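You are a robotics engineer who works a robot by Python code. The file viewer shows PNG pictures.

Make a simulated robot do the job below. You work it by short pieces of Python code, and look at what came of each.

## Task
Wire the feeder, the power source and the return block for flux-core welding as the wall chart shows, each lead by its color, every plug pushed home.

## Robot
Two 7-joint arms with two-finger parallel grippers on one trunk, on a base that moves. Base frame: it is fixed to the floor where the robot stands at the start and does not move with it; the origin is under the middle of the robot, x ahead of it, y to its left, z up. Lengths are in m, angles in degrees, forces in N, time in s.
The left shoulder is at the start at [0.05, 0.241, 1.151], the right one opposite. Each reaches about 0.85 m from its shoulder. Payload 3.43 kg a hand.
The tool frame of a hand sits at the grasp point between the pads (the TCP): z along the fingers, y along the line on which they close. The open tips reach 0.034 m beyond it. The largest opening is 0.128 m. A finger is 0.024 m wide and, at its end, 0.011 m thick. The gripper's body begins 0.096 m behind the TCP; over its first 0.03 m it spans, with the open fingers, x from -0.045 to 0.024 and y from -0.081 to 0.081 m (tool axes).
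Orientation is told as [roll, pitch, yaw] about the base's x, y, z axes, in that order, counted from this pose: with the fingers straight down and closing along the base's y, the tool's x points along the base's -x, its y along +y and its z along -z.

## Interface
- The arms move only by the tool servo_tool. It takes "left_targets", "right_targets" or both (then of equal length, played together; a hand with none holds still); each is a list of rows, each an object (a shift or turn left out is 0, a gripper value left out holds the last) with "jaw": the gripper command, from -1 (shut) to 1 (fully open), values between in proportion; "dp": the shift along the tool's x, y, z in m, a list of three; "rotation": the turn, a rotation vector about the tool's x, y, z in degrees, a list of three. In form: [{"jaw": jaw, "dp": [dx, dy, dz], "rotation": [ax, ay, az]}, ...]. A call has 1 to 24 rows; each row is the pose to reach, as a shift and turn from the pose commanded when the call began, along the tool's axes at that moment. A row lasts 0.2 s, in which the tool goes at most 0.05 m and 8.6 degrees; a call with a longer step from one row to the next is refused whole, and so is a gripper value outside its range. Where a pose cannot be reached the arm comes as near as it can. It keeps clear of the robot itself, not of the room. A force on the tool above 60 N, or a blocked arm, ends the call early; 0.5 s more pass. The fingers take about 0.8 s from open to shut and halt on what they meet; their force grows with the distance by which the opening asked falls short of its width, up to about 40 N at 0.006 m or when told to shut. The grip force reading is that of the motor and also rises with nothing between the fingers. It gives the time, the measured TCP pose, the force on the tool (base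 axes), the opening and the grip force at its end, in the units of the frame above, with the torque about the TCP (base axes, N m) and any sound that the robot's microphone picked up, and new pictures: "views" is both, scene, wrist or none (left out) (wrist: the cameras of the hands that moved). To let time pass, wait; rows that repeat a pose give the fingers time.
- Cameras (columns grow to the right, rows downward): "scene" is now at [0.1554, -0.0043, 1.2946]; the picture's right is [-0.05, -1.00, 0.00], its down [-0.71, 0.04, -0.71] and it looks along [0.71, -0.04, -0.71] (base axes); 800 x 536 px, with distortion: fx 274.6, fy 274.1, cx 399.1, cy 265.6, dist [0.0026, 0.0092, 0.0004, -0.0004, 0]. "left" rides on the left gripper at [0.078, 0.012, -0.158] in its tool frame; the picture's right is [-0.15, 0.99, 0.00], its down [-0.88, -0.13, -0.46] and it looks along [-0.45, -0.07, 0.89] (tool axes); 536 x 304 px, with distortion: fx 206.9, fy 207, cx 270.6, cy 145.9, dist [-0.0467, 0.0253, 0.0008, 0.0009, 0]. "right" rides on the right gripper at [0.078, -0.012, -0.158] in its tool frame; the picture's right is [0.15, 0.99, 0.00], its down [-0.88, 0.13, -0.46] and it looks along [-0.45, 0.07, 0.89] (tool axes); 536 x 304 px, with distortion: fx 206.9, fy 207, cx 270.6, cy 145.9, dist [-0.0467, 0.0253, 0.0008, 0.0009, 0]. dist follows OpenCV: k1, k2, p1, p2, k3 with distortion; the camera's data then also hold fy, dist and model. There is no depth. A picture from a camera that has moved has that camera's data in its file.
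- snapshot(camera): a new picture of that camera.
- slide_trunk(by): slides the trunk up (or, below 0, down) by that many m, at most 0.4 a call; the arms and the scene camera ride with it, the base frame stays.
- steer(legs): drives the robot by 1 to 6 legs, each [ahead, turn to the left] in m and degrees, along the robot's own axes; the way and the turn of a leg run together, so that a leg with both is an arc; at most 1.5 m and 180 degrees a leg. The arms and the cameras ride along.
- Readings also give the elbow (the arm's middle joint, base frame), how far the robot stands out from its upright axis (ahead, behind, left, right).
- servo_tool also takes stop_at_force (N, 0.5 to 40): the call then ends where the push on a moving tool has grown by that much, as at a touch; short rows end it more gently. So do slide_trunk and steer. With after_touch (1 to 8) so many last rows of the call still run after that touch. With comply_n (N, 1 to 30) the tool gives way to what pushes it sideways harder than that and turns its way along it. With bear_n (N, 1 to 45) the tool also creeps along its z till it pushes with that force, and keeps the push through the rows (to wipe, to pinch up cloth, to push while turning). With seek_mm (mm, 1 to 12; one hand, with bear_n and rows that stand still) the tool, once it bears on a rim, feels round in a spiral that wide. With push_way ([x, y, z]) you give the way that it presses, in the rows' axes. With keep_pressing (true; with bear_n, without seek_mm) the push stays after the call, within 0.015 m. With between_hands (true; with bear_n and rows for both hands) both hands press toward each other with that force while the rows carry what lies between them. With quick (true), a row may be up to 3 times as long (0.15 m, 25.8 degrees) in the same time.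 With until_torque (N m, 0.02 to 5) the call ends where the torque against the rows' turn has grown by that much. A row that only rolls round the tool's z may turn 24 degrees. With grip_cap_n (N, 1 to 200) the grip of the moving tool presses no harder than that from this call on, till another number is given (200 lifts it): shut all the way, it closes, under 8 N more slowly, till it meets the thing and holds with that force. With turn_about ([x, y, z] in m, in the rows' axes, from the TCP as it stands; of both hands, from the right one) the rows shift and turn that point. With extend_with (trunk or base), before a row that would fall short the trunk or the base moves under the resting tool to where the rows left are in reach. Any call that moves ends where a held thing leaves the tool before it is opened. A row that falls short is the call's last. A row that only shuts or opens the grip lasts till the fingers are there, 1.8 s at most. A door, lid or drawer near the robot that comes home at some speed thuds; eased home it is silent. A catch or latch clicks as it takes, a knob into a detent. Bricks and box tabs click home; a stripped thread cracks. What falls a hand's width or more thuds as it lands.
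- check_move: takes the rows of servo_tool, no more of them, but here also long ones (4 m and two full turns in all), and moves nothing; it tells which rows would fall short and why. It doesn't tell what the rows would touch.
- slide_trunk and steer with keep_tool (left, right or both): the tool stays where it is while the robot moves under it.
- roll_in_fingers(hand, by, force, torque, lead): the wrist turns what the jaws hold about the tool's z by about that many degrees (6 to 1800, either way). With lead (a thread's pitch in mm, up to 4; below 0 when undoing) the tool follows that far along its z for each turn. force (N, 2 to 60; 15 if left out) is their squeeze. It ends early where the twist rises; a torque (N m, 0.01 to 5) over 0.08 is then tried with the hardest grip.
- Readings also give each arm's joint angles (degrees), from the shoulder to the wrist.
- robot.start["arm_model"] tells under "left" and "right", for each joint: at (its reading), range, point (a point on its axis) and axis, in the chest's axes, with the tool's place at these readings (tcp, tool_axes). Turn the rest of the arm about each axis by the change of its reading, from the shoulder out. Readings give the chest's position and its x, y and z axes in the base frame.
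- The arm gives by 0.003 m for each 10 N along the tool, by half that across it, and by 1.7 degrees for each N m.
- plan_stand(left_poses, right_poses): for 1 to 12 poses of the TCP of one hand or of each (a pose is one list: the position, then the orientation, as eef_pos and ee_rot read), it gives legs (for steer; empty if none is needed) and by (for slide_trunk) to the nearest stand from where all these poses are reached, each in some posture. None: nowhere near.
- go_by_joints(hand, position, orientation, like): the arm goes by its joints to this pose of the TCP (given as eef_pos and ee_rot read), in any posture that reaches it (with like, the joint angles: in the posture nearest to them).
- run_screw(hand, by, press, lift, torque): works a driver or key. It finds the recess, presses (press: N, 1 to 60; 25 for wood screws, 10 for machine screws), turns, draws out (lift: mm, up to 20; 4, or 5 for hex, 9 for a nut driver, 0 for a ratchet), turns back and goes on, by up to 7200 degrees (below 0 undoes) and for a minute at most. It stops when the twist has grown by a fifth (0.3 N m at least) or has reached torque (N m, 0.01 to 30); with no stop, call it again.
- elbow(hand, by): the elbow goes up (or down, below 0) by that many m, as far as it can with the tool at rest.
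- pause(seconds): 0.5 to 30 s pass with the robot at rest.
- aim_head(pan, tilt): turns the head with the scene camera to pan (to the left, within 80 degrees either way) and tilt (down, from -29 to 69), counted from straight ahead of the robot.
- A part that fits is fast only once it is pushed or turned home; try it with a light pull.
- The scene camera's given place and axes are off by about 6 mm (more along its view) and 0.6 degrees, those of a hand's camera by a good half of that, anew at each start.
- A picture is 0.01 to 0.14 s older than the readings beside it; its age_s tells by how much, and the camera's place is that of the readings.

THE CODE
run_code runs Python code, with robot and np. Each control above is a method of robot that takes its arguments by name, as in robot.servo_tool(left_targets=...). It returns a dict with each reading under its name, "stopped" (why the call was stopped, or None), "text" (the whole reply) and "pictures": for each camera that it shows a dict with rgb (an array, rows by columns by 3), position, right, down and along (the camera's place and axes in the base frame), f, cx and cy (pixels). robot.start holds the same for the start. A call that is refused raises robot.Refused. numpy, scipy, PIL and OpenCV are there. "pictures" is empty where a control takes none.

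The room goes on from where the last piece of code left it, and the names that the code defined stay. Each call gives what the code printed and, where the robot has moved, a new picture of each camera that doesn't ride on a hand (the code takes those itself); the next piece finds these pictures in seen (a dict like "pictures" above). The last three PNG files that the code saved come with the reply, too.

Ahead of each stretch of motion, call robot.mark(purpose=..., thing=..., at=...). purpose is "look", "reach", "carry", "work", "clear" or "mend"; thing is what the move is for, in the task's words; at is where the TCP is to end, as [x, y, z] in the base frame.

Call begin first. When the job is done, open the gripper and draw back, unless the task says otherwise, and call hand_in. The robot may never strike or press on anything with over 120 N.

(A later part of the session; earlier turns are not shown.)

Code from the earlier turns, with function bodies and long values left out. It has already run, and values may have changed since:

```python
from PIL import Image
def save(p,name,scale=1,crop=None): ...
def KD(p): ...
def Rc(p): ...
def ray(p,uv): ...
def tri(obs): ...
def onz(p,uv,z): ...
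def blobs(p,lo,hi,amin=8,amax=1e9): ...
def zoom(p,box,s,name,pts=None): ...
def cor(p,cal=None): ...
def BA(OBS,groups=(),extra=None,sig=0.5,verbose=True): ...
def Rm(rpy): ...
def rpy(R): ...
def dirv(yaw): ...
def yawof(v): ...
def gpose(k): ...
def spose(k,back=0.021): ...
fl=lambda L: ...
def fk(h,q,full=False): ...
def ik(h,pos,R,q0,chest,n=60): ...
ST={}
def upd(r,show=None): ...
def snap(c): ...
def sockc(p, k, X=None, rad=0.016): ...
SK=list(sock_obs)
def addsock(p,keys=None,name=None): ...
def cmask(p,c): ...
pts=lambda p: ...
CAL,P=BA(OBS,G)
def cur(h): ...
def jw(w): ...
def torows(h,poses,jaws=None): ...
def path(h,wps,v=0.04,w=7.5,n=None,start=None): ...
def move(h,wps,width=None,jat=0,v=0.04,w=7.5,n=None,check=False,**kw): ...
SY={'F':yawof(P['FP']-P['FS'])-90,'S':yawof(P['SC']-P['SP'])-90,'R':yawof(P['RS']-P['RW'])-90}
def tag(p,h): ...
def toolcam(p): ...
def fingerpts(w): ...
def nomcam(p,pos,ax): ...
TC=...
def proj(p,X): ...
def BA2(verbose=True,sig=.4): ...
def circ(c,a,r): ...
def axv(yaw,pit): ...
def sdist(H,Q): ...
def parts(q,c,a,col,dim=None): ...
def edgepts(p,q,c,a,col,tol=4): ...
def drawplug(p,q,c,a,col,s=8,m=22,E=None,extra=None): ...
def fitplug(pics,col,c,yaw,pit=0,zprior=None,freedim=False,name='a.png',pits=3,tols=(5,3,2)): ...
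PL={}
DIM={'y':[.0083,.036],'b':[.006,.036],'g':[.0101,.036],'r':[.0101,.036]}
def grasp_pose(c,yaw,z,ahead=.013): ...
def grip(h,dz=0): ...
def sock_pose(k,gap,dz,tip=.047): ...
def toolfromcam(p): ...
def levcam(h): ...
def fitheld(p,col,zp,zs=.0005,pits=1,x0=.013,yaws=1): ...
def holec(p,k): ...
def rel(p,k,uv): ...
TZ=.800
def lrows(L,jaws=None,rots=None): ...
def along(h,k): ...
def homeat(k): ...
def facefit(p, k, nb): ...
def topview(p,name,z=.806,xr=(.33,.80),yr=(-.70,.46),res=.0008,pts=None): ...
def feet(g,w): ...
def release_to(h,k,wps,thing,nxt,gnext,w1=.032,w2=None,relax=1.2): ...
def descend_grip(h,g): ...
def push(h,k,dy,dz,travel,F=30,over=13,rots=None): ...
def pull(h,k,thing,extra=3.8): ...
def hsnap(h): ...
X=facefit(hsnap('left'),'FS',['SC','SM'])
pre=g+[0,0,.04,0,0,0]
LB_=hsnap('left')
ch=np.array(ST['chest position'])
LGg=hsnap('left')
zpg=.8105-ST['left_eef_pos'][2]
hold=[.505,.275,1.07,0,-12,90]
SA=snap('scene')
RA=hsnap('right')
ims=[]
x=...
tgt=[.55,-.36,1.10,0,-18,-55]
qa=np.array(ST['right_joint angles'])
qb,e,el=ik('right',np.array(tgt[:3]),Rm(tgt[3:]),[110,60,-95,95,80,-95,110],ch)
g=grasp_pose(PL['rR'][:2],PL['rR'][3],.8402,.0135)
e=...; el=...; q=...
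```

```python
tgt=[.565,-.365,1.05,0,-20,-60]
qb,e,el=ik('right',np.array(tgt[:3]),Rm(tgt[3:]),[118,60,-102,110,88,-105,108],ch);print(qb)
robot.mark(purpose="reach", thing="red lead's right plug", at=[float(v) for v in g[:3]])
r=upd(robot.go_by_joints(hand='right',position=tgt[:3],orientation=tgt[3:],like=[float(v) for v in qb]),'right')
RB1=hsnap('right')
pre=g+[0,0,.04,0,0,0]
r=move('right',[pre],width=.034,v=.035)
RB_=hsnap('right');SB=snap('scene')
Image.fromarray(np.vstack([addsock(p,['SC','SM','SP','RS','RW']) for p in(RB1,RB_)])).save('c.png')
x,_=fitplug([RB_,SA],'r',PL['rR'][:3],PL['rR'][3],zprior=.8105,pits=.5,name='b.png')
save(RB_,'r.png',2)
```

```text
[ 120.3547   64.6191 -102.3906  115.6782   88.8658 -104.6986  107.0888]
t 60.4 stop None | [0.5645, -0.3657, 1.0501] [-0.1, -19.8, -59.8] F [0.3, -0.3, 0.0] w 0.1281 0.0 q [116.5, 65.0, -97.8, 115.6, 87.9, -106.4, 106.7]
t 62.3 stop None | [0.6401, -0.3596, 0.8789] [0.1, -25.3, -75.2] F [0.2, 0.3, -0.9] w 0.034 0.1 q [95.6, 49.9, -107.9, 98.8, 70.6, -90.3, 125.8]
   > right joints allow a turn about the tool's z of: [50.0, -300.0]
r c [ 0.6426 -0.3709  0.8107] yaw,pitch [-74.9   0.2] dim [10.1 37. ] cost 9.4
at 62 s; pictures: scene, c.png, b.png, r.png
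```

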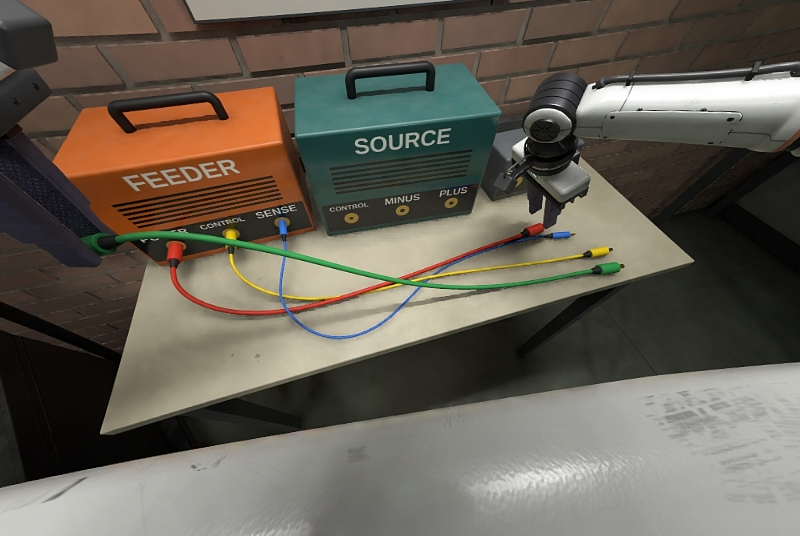

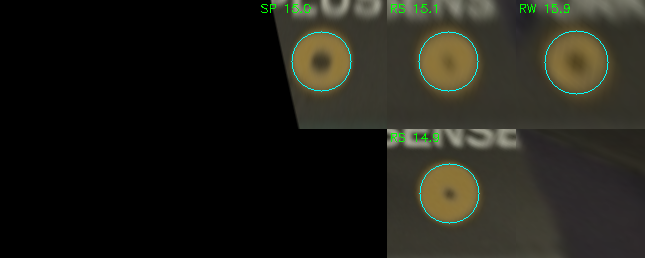

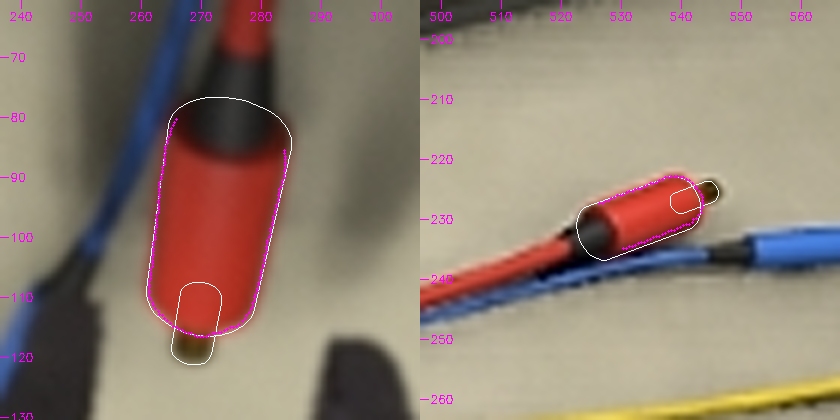

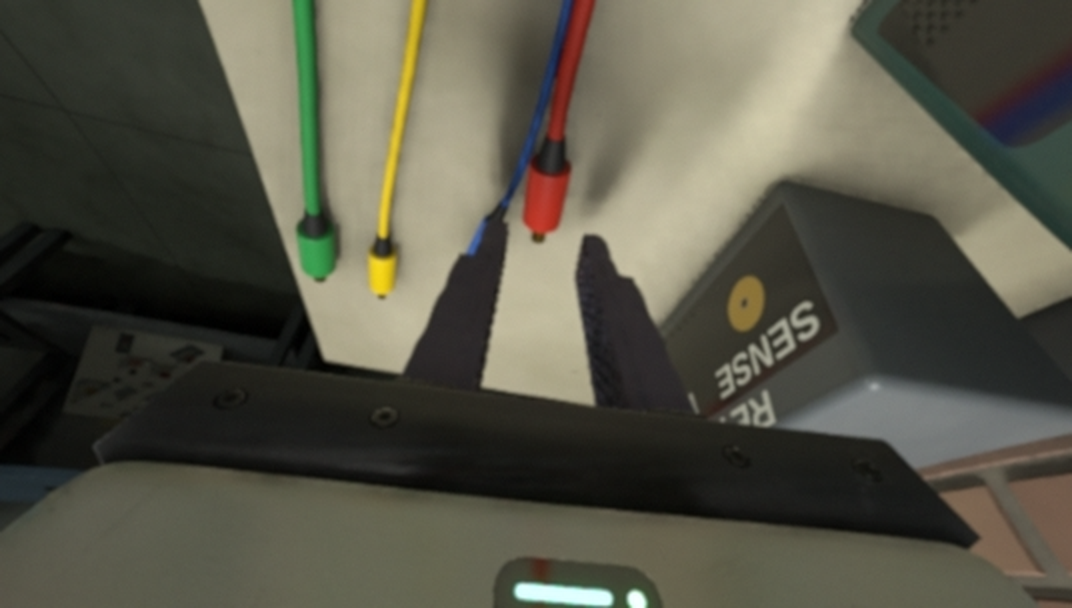

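```python
BA2(False);print({k:P[k] for k in SK})
x,_=fitplug([RB_,SA],'r',PL['rR'][:3],PL['rR'][3],zprior=.8105,pits=.5,name=None);PL['rR']=x
g=grasp_pose(x[:2],x[3],.8402,.0135)
topview(RB_,'a.png',z=.802,xr=(.58,.70),yr=(-.46,-.30),res=.0002,pts=feet(g,.034));
zoom(RB_,(230,90,310,160),10,'b.png',proj(cor(TC['right']),fingerpts(.034+.0016)));
```

```text
cost 27.3470660311973 fg [-0.5611  0.8234 -0.1608  0.0027] dev [0.0007 0.0004 0.0004 0.0004 0.0005 0.0003] {'F': np.float64(10.01584534724691), 'S': np.float64(3.937298927657139), 'R': np.float64(10.657421548444887)}
scene [-0.4367  0.1465 -0.0265] [5.6833 2.196  0.5499]
left [-0.185  -0.0454 -0.008 ] [-1.2927  1.1454  4.9393]
right [-0.4829  0.0812 -0.3035] [0.394  0.9863 6.3058]
{'FP': array([0.6697, 0.3661, 0.85  ]), 'FC': array([0.6868, 0.2676, 0.8502]), 'FS': array([0.7045, 0.1693, 0.8502]), 'SC': array([0.6972, 0.0264, 0.8497]), 'SM': array([ 0.7046, -0.0834,  0.8498]), 'SP': array([ 0.7123, -0.193 ,  0.8499]), 'RS': array([ 0.7587, -0.3615,  0.8498]), 'RW': array([ 0.7771, -0.4596,  0.8499])}
r c [ 0.6425 -0.3711  0.8108] yaw,pitch [-74.6  -0.3] dim [10.1 37. ] cost 9.2
at 62 s; pictures: a.png, b.png
```

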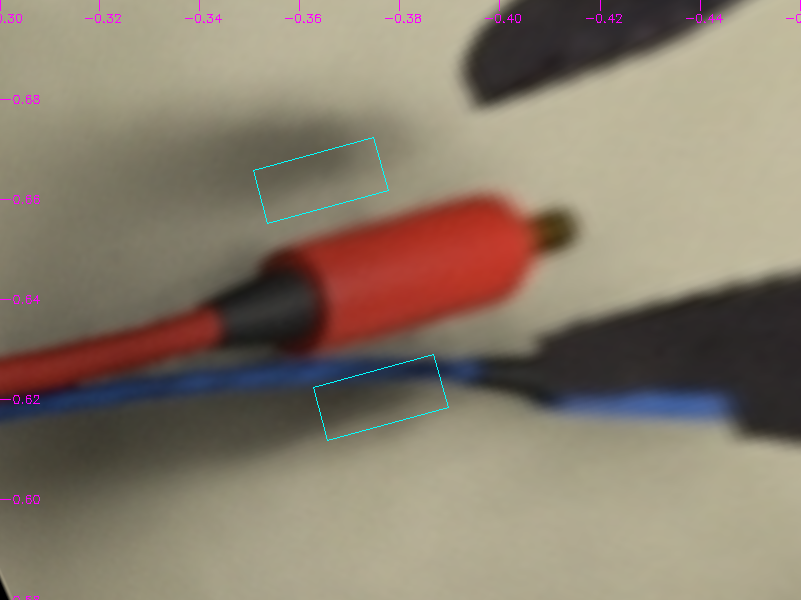

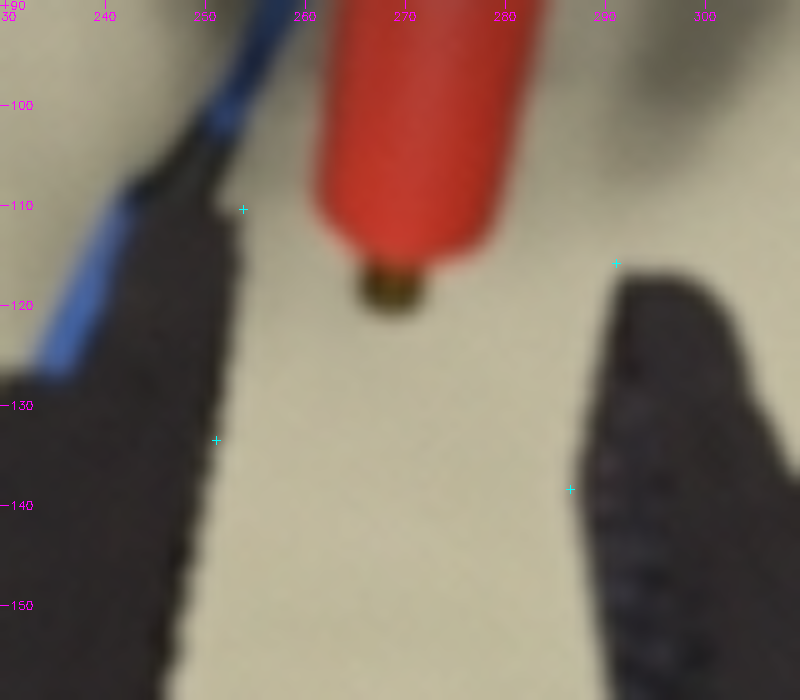

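```python
def descend_grip(h,g,w=None):
    ps=list(path(h,[g+[0,0,.016,0,0,0],g],v=.013 if w is None else .008));jaws=[None if w is None else jw(w)]*len(ps)+[-1];ps.append(ps[-1])
    return upd(robot.servo_tool(**{h+'_targets':torows(h,ps,jaws)}),h)
g2=g.copy();g2[:3]+=dirv(g[5]+90)*.0012
r=descend_grip('right',g2,.0265)
RG=hsnap('right');zp=.8105-ST['right_eef_pos'][2];print(zp,cur('right'))
x,im=fitheld(RG,'r',zp);Image.fromarray(np.hstack([im,zoom(RG,(235,90,307,162),8,None)])).save('a.png')
```

```text
t 64.7 stop None | [0.6404, -0.3572, 0.8407] [0.1, -25.2, -74.7] F [-0.5, -0.3, 0.4] w 0.0204 39.8 q [91.7, 48.4, -110.1, 97.0, 67.7, -85.6, 127.5]
   > right joints allow a turn about the tool's z of: [50.0, -300.0]
-0.030762729116247334 (array([ 0.6415, -0.3579,  0.8413]), array([  0.1368, -25.1467, -74.6438]))
held [ 14.22     0.5337 -31.1875] [ 0.7087 -1.0447]
at 65 s; pictures: scene, a.png
```

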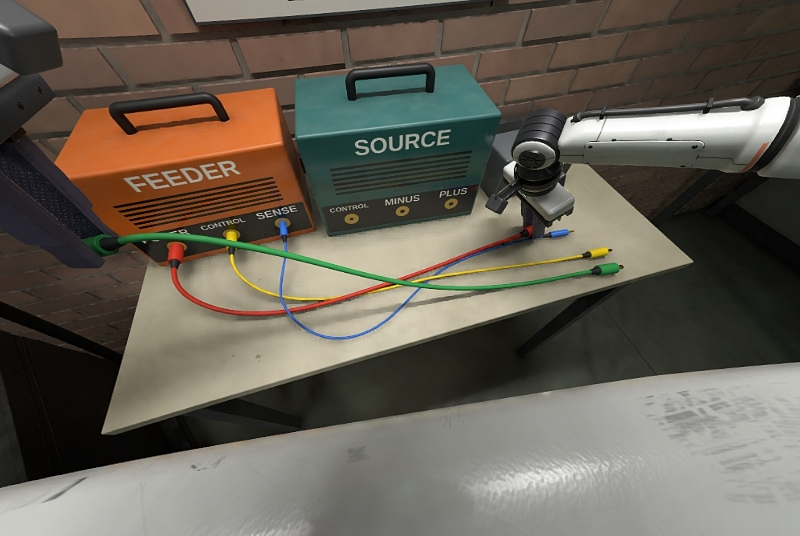

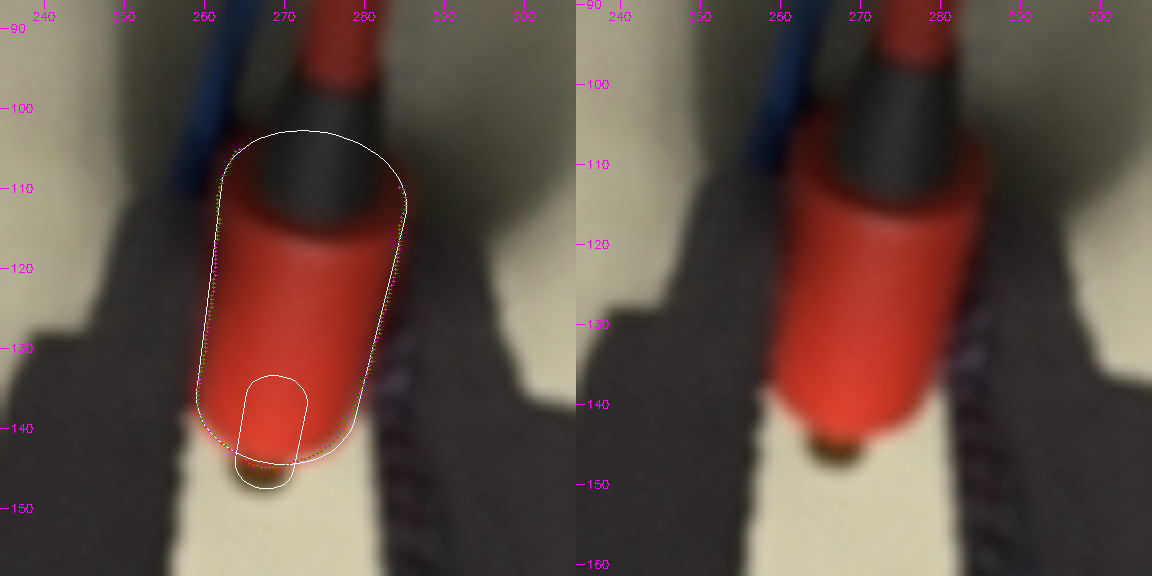

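```python
s=sock_pose('SM',.016,-zp)
robot.mark(purpose="carry", thing="red plug to the source's MINUS socket", at=[float(v) for v in s[:3]])
r=move('right',[[.632,-.335,.875,0,-25,-68],[.622,-.20,.882,0,-25,-28]],v=.03)
SA=snap('scene');topview(SA,'b.png');
```

```text
t 66.9 stop None | [0.622, -0.2015, 0.8816] [0.4, -24.9, -28.3] F [-0.6, 0.6, 0.4] w 0.0204 39.7 q [96.6, 41.0, -108.5, 116.0, 63.6, -81.2, 107.6]
   > right joints allow a turn about the tool's z of: [70.0, -290.0]
at 67 s; pictures: scene, b.png
```

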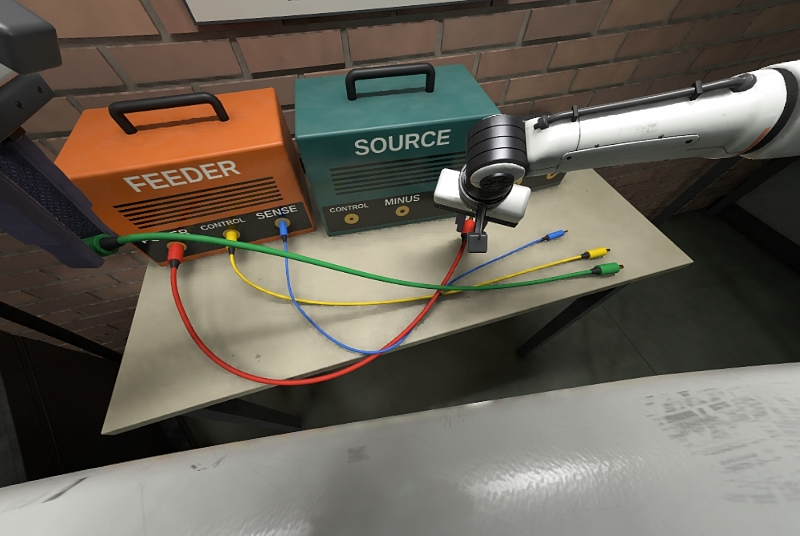

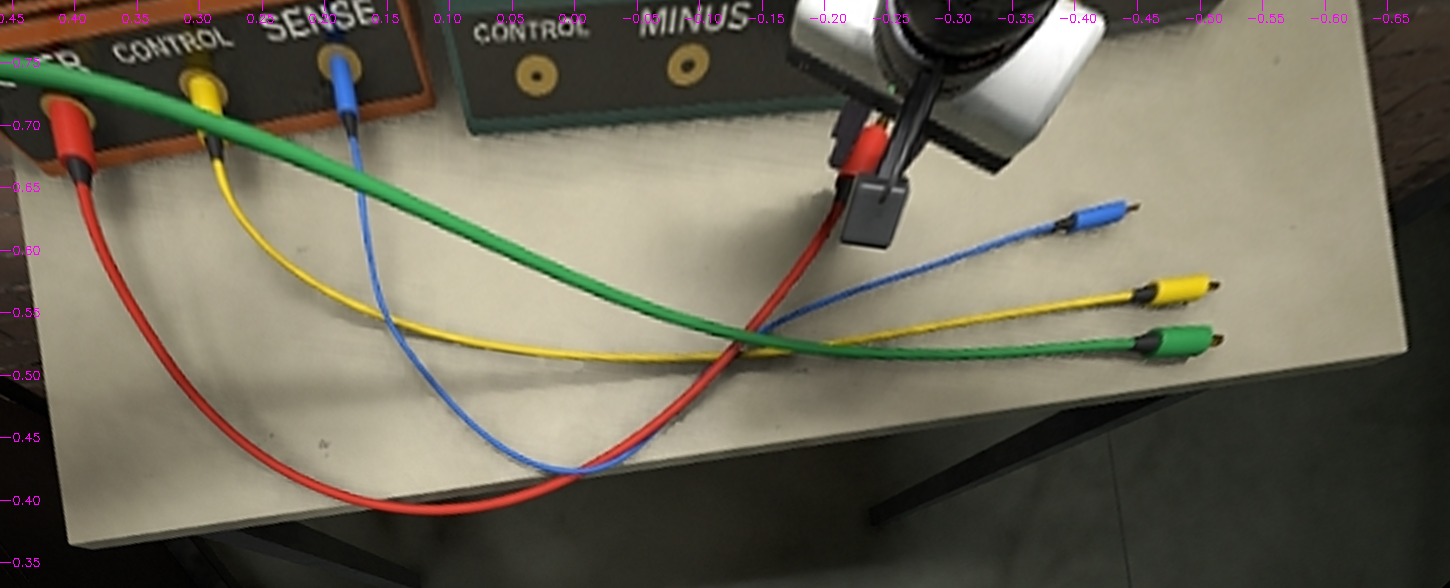

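```python
r=move('right',[[.626,-.105,.882,0,-25,-1],s],v=.03)
RA=hsnap('right');SA=snap('scene');topview(SA,'b.png')
uv,imh=holec(RA,'SM');H=rel(RA,'SM',uv);X=facefit(RA,'SM',['SC','SP'])
Image.fromarray(np.hstack([zoom(RG,(230,80,310,190),8,None),zoom(RA,(230,80,310,190),8,None,uv)])).save('a.png')
```

```text
t 68.6 stop None | [0.6415, -0.0865, 0.8806] [0.0, -24.8, 4.0] F [-0.4, 0.9, -1.2] w 0.0204 39.8 q [96.2, 29.0, -107.3, 109.4, 64.9, -70.0, 83.3]
   > right joints allow a turn about the tool's z of: [160.0, -260.0]
hole by plane [ 63.8854  -0.5087 -30.7098] by height [ 62.4158  -0.5879 -29.6757] by range [ 63.3217  -0.5391 -30.3132]
socket in hand frame [ 63.9638  -0.5057 -30.5698] ['SC', 'SP']
at 69 s; pictures: scene, b.png, a.png
```

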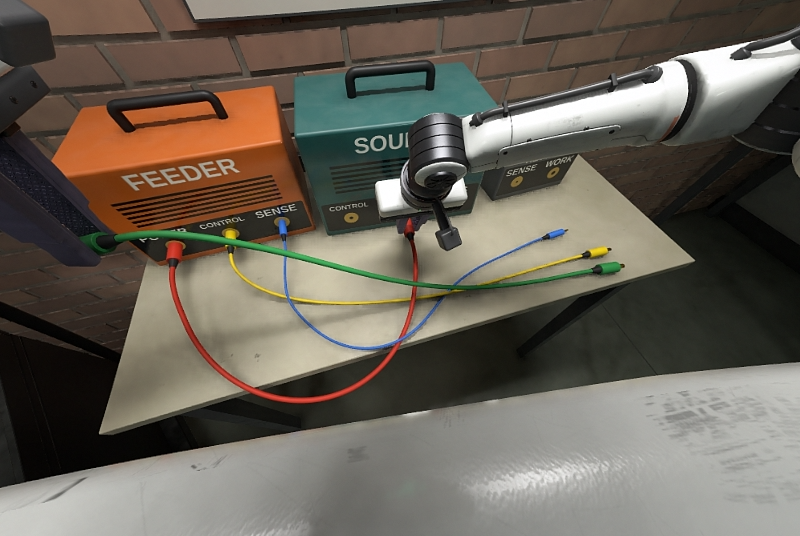

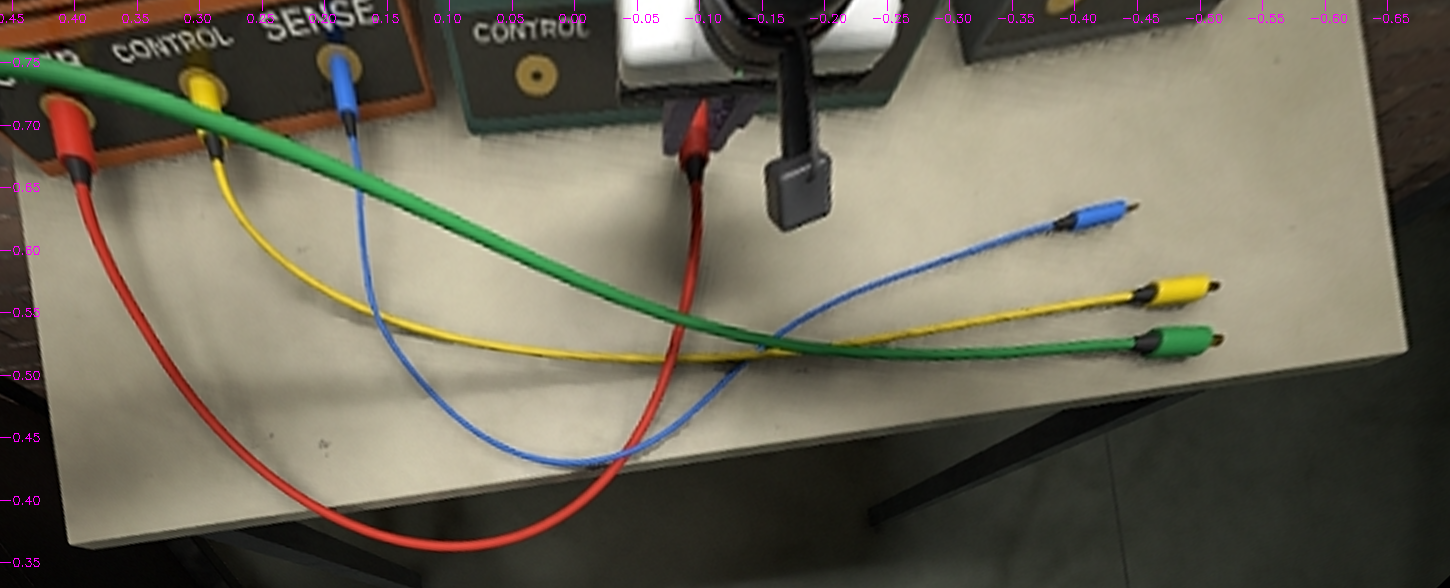

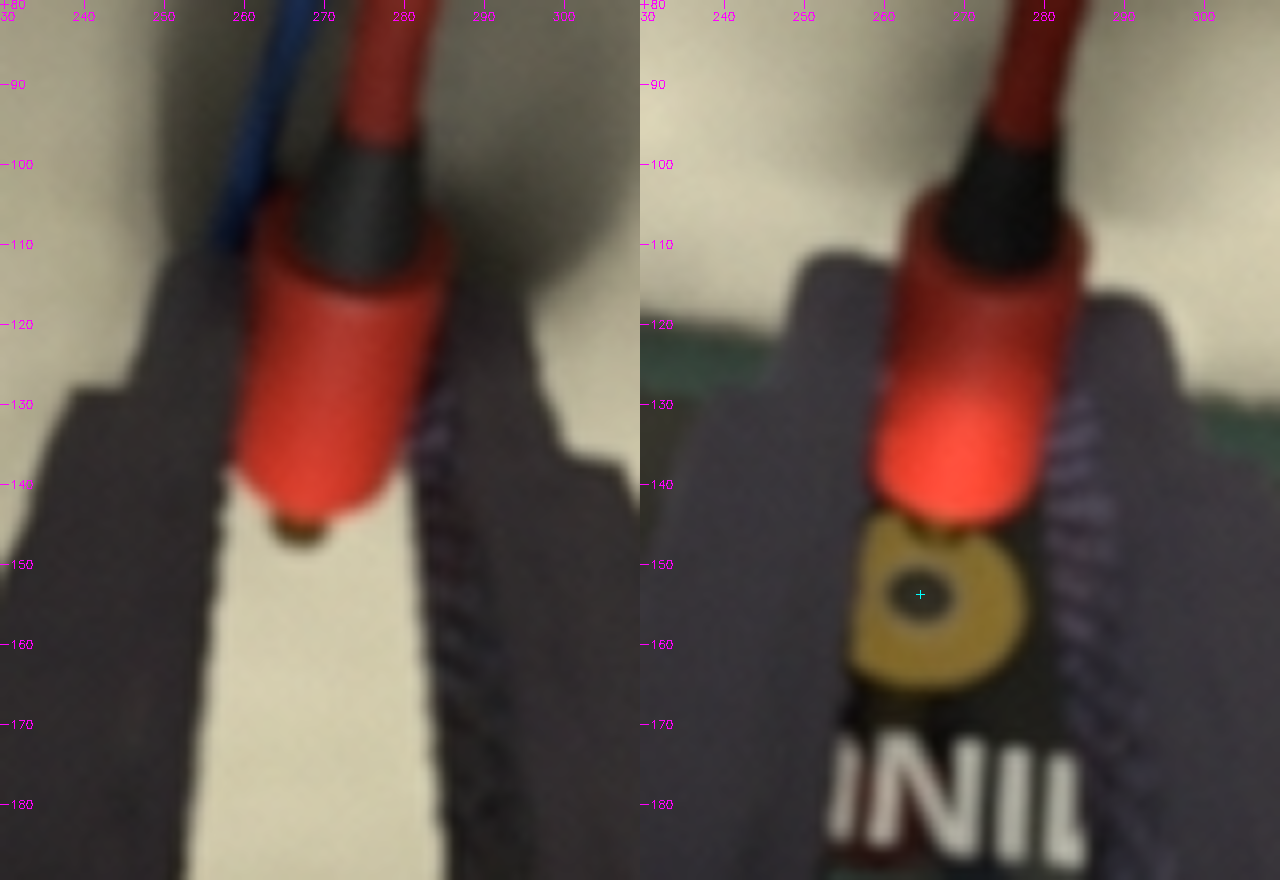

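```python
t=onz(levcam('right'),(267.3,144),-.0307)*1000;print(t)
robot.mark(purpose="work", thing="red plug into the source's MINUS socket", at=homeat('SM'))
r=push('right','SM',-.5-t[1],.3,63.5-31.5,over=13)
RH=hsnap('right');X=facefit(RH,'SM',['SC','SP'])
zoom(RH,(238,100,298,170),12,'a.png',proj(levcam('right'),circ(X,np.array([1.,0,0]),.015)[::2]));
SA=snap('scene');topview(SA,'b.png');zoom(SA,(380,240,520,370),8,'c.png');
```

```text
[ 44.7668   0.4139 -30.7   ]
t 71.4 stop None | [0.6757, -0.0851, 0.8813] [-0.2, -23.6, 4.4] F [-18.7, -3.7, 1.8] w 0.0204 40.3 q [96.1, 26.2, -106.9, 99.9, 69.4, -68.0, 75.7]
   > right joints allow a turn about the tool's z of: [160.0, -250.0]
   > heard: snap
socket rel TCP mm [ 29.   -0.3 -31.5] F [-18.9  -2.4   1.8]
socket in hand frame [ 30.639    0.0864 -30.3192] ['SC', 'SP']
at 71 s; pictures: scene, a.png, b.png, c.png
```

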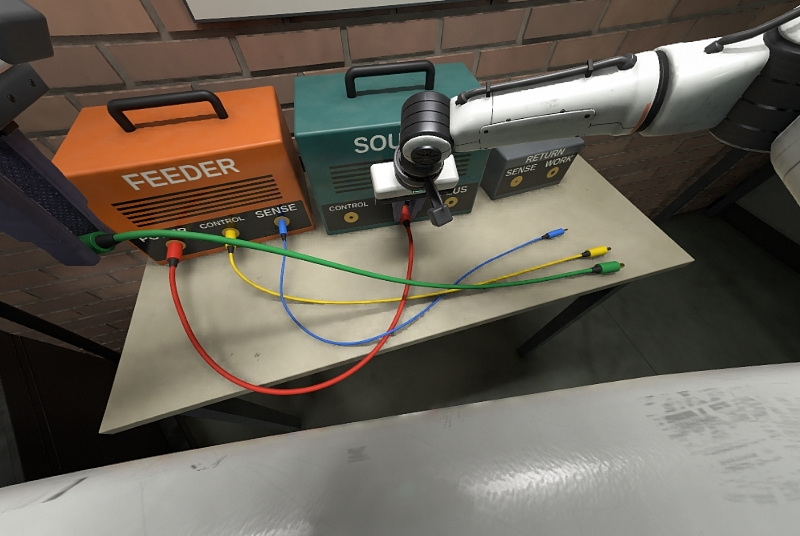

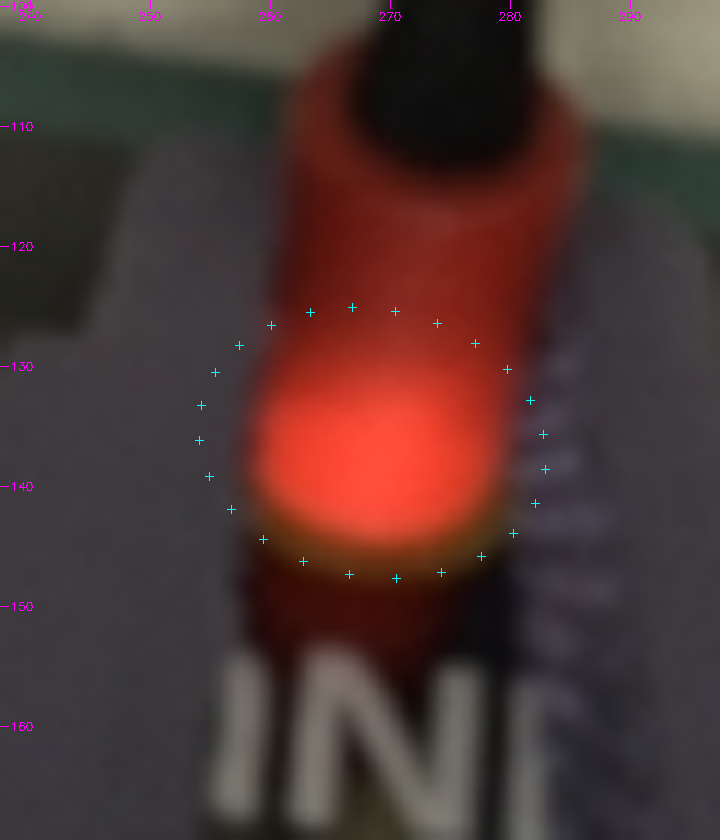

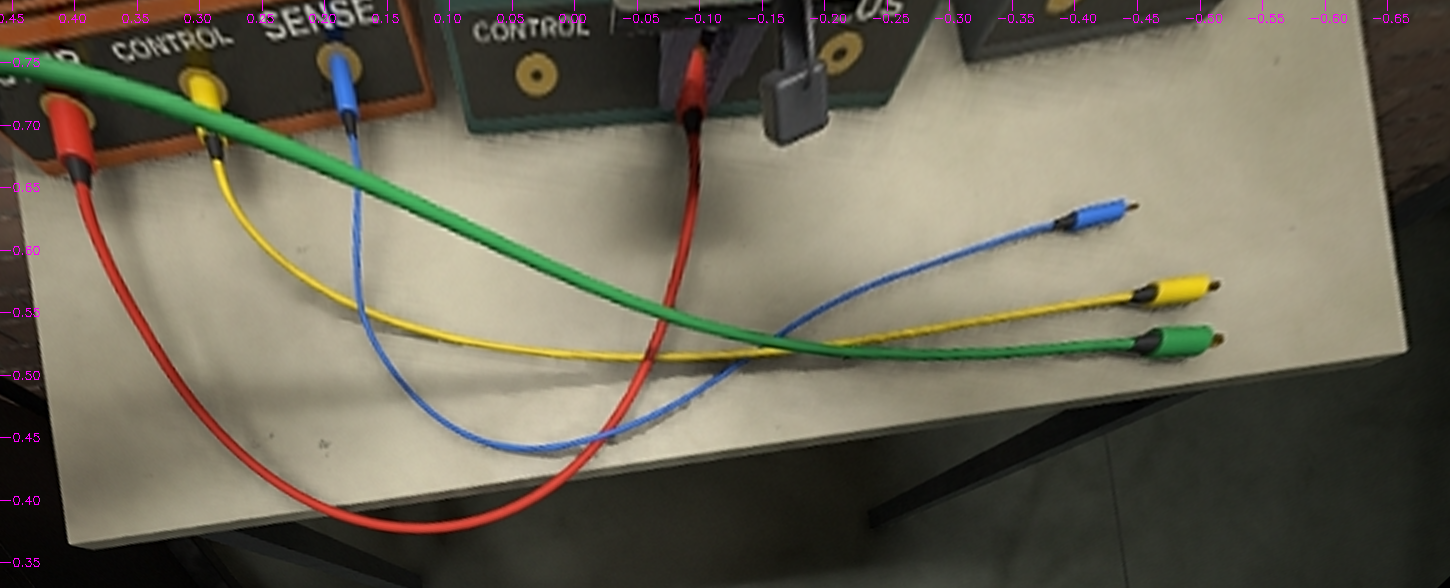

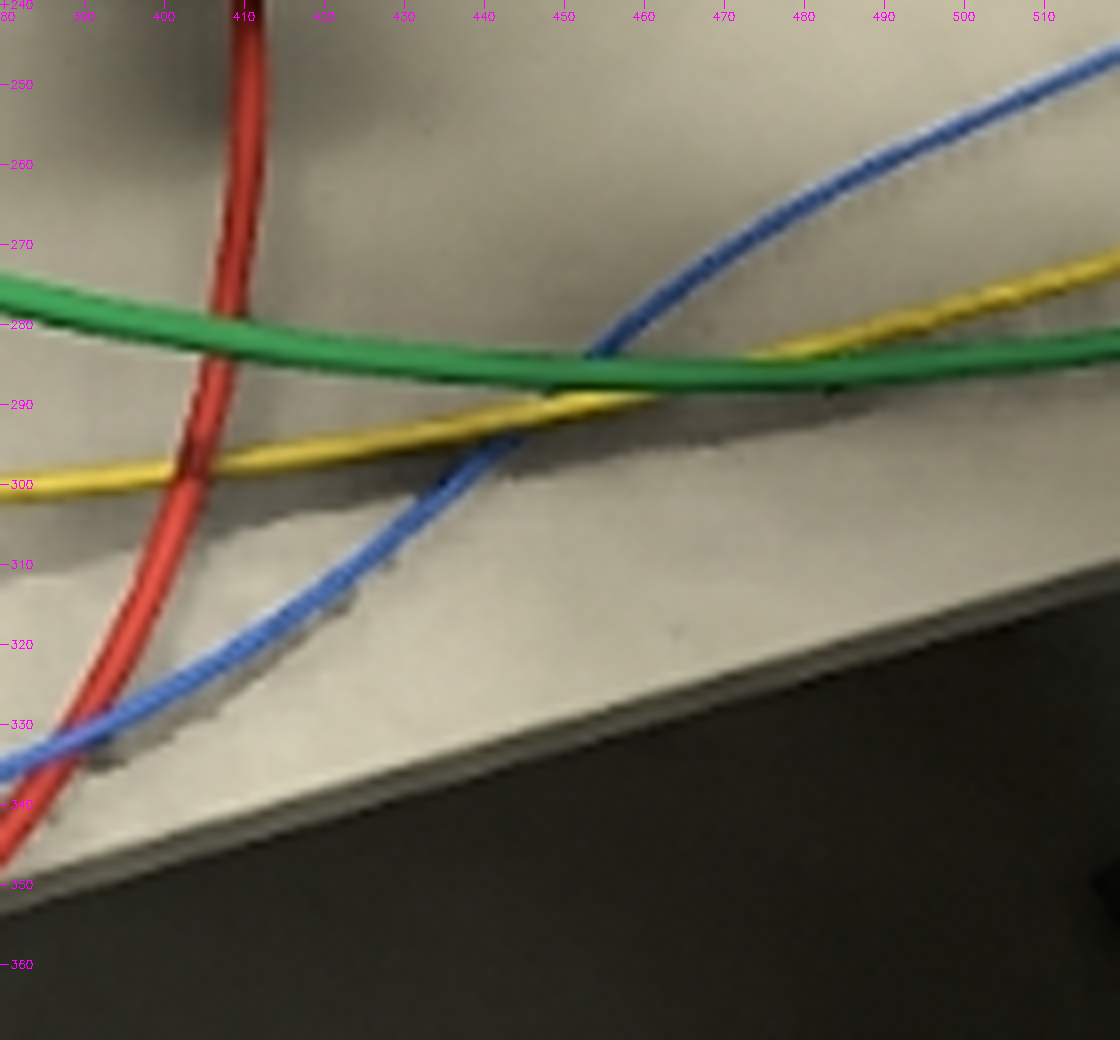

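```python
def pull(h,k,thing,extra=3.8):
    n=dirv(SY[k[0]]);F=-np.array(ST[h+'_ft_force'])@n;d=(F+extra)/1.8;p0=cur(h)[0]
    robot.mark(purpose="work", thing=thing+", light pull to check it", at=homeat(k))
    r=upd(robot.servo_tool(**{h+'_targets':lrows([(-d*f,0,0) for f in(.45,.8,1)])}),h);along(h,k)
    hsnap(h)
    return np.array(ST[h+'_ft_force'])@n,(p0-cur(h)[0])@n
F,mv=pull('right','SM',"red plug");print(F,mv)
assert F>1.5 and mv<.0025
SA=snap('scene');x,_=fitplug([SA],'b',onz(cor(SA),(555,235),.8065),-76,zprior=.8065,pits=.5,name=None);PL['bR']=x
g=grasp_pose(x[:2],x[3],.8360);pre=g+[0,0,.04,0,0,0]
r=release_to('right','SM',[[.628,-.19,.915,0,-25,-20],[.622,-.37,.90,0,-25,-66],pre],"red plug in the source's MINUS socket","blue lead's right plug",g,w1=.034)
RB_=hsnap('right')
x,_=fitplug([RB_,SA],'b',PL['bR'][:3],PL['bR'][3],zprior=.8065,pits=.5,name='b.png');PL['bR2']=x
save(RB_,'r.png',2)
```

```text
t 72.3 stop None | [0.6742, -0.0852, 0.8794] [-0.2, -24.9, 4.4] F [5.4, 0.6, -3.7] w 0.0204 40.1 q [96.0, 26.9, -107.0, 101.8, 67.3, -67.9, 77.5]
   > right joints allow a turn about the tool's z of: [100.0, -260.0]
socket rel TCP mm [ 30.5  -0.3 -29.6] F [ 5.4  0.2 -3.7]
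5.428453721882861 0.0010941061210469974
b c [ 0.628  -0.4153  0.8065] yaw,pitch [-76.8  -0. ] dim [ 5.5 37. ] cost 3.3
t 74.0 stop None | [0.6743, -0.0851, 0.8794] [-0.1, -25.0, 4.4] F [0.1, 0.4, -0.6] w 0.0342 0.1 q [95.9, 26.9, -107.0, 101.6, 67.2, -67.8, 77.4]
   > left_mean force: [0.24, -0.17, -0.69]
   > right_mean force: [-0.09, -0.24, 0.19]
   > right joints allow a turn about the tool's z of: [100.0, -250.0]
t 76.9 stop None | [0.622, -0.4031, 0.8781] [-0.1, -25.3, -76.9] F [0.0, 0.4, 0.1] w 0.0342 0.0 q [97.8, 56.6, -110.3, 101.3, 70.0, -89.4, 123.6]
   > right joints allow a turn about the tool's z of: [50.0, -300.0]
b c [ 0.6289 -0.4154  0.8065] yaw,pitch [-77.1   0.1] dim [ 5.8 37. ] cost 6.1
at 77 s; pictures: scene, b.png, r.png
```

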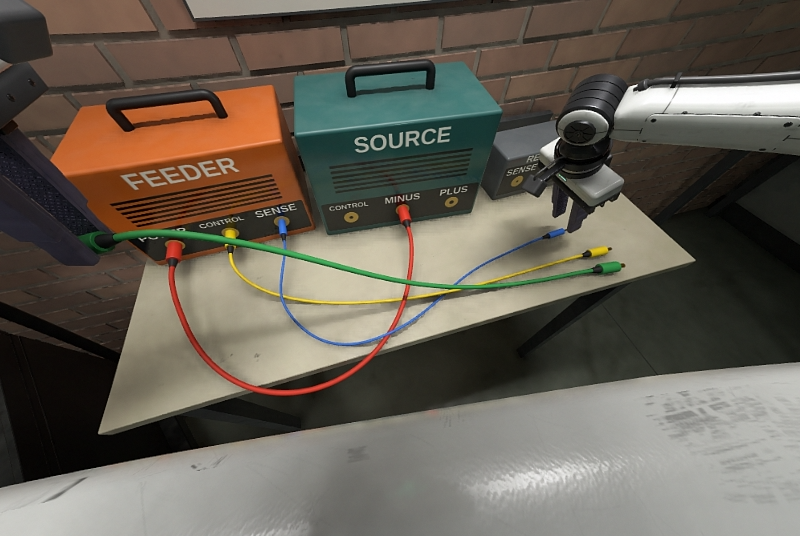

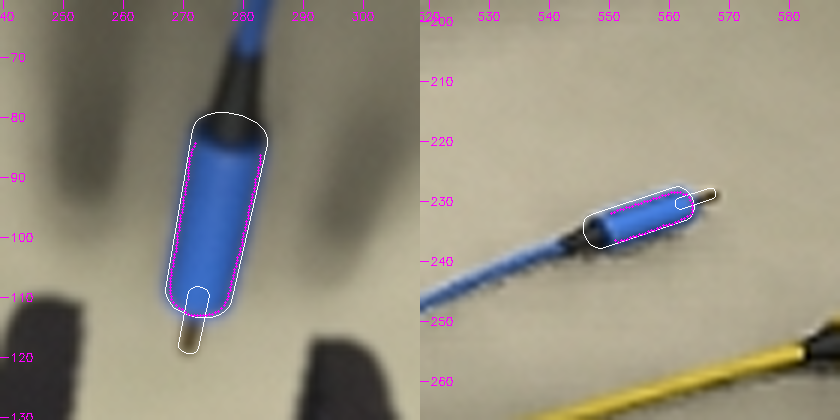

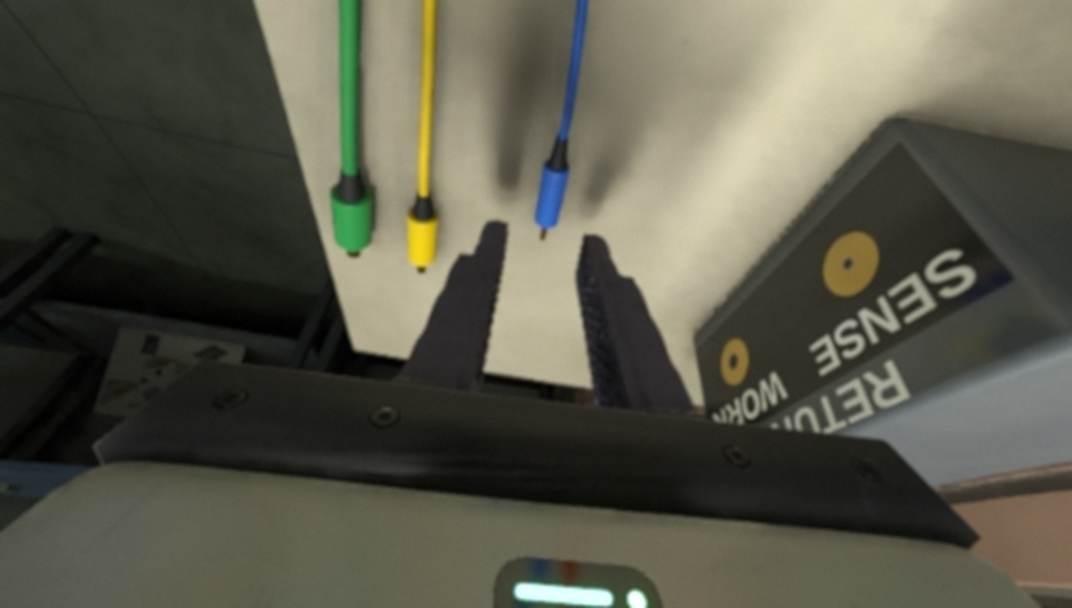

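```python
addsock(RB_,['RS','RW'])
g=grasp_pose([.6288,-.4158],-77,.8360,.0135)
r=descend_grip('right',g)
RG=hsnap('right');zp=.8065-ST['right_eef_pos'][2];print(zp,cur('right'))
assert .009<ST['right_width']<.0145
x,im=fitheld(RG,'b',zp)
s=sock_pose('RS',.016,-zp)
robot.mark(purpose="carry", thing="blue plug to the return block's SENSE socket", at=[float(v) for v in s[:3]])
r=move('right',[[.638,-.396,.87,0,-25,-60],[.672,-.378,.881,0,-25,-4],s])
RA=hsnap('right');SA=snap('scene')
uv,imh=holec(RA,'RS');H=rel(RA,'RS',uv);X=facefit(RA,'RS',['RW','SP'])
Image.fromarray(np.hstack([zoom(RG,(230,80,310,190),8,None),zoom(RA,(230,80,310,190),8,None,uv)])).save('a.png');Image.fromarray(imh).save('b.png')
```

```text
t 78.9 stop None | [0.6244, -0.4022, 0.8366] [-0.1, -24.8, -76.9] F [0.5, -0.5, 0.2] w 0.0121 40.3 q [93.5, 54.9, -112.7, 98.3, 67.7, -83.8, 125.1]
   > right joints allow a turn about the tool's z of: [50.0, -300.0]
-0.030229068804633386 (array([ 0.6248, -0.4027,  0.8367]), array([ -0.2086, -24.7849, -76.856 ]))
held [ 19.2495   1.4124 -35.6634] [1.4133 0.4087]
t 82.0 stop None | [0.6984, -0.3715, 0.879] [0.1, -25.4, 10.3] F [0.0, -0.6, -0.8] w 0.012 40.2 q [99.1, 65.7, -111.9, 96.2, 82.2, -52.4, 23.5]
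   > right joints allow a turn about the tool's z of: [150.0, -190.0]
hole by plane [ 62.5377  -5.9685 -28.7059] by height [ 64.3193  -5.9218 -29.9499] by range [ 63.1684  -5.952  -29.1463]
socket in hand frame [ 62.6782  -0.2257 -29.9195] ['RW', 'SP']
at 82 s; pictures: scene, a.png, b.png
```

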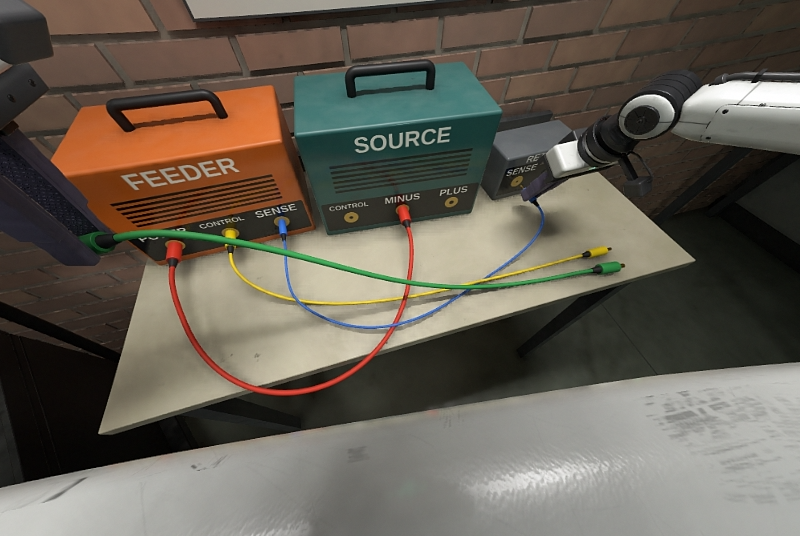

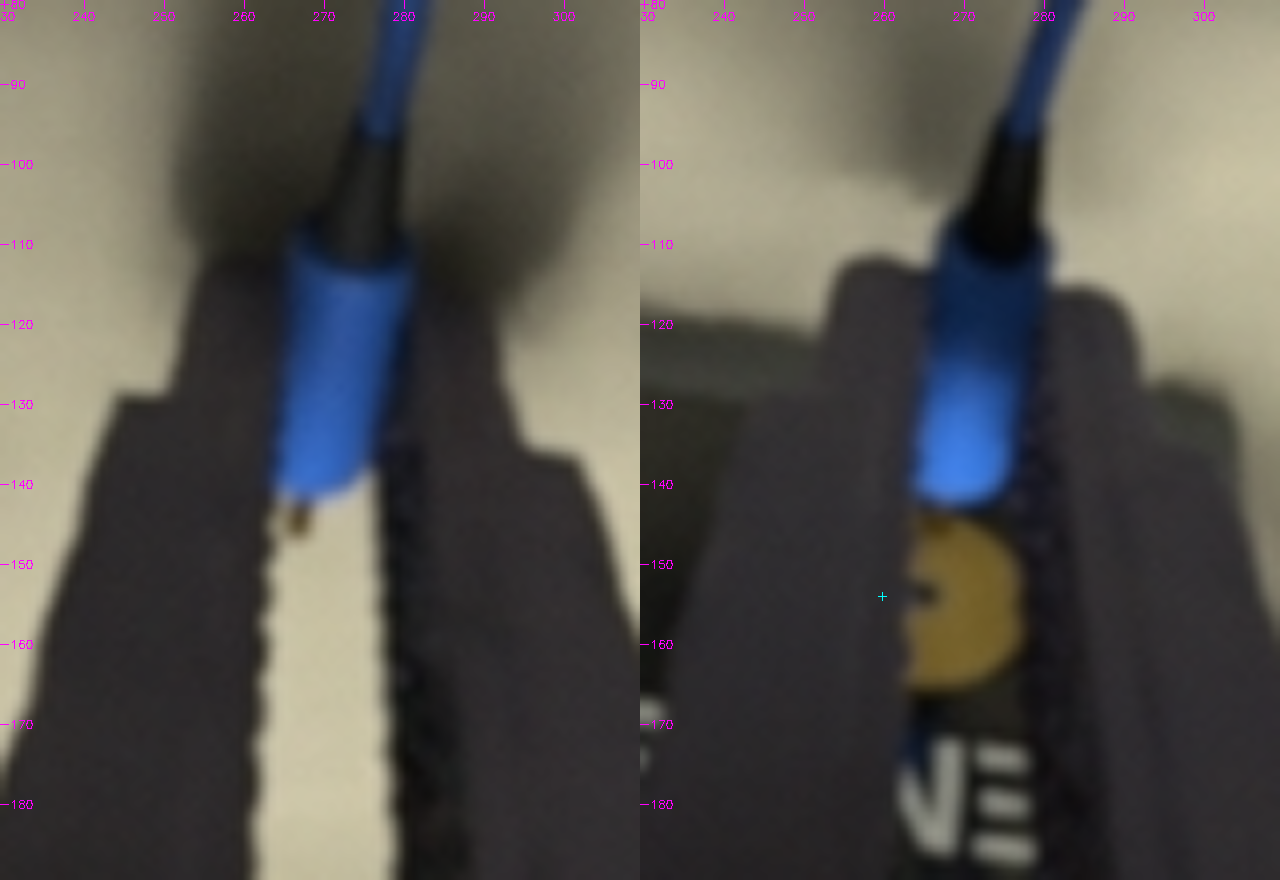

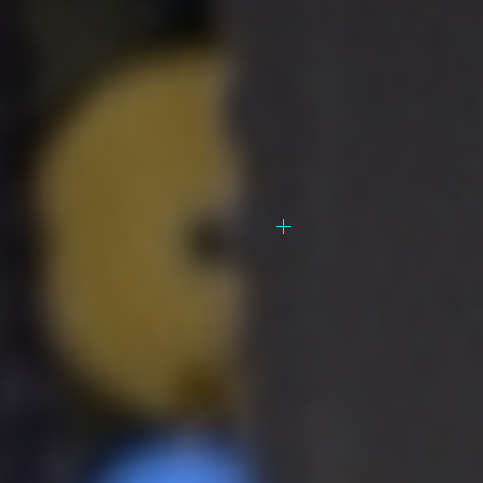

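```python
H=rel(RA,'RS',(264.9,153.6))*1000
t=onz(levcam('right'),(266.8,145),-.0302)*1000;print(t)
dy=(H[1]+X[1]*1000)/2-t[1];dz=(H[2]+X[2]*1000)/2+30.2;print(dy,dz)
assert abs(dy)<1.5 and abs(dz)<1.5
robot.mark(purpose="work", thing="blue plug into the return block's SENSE socket", at=homeat('RS'))
r=push('right','RS',dy,dz,62.7-31.5,over=13)
RH=hsnap('right');X=facefit(RH,'RS',['RW'])
zoom(RH,(238,100,298,170),12,'a.png',proj(levcam('right'),circ(X,np.array([1.,0,0]),.015)[::2]));
SA=snap('scene');topview(SA,'b.png');
```

```text
hole by plane [ 62.5186  -0.156  -30.1999] by height [ 62.1457  -0.1769 -29.9366] by range [ 62.3122  -0.1676 -30.0541]
[ 45.9953   0.0528 -30.2   ]
-0.24949437233603813 0.21320118691074086
t 84.8 stop None | [0.73, -0.3665, 0.8797] [0.2, -23.3, 10.6] F [-24.4, -1.5, 5.0] w 0.0121 40.1 q [96.9, 58.2, -109.7, 85.6, 87.6, -54.2, 18.7]
   > right joints allow a turn about the tool's z of: [150.0, -190.0]
   > heard: snap
socket rel TCP mm [ 29.1  -0.4 -29.9] F [-24.3   3.    5. ]
socket in hand frame [ 31.818   -0.6556 -29.7262] ['RW']
at 85 s; pictures: scene, a.png, b.png
```

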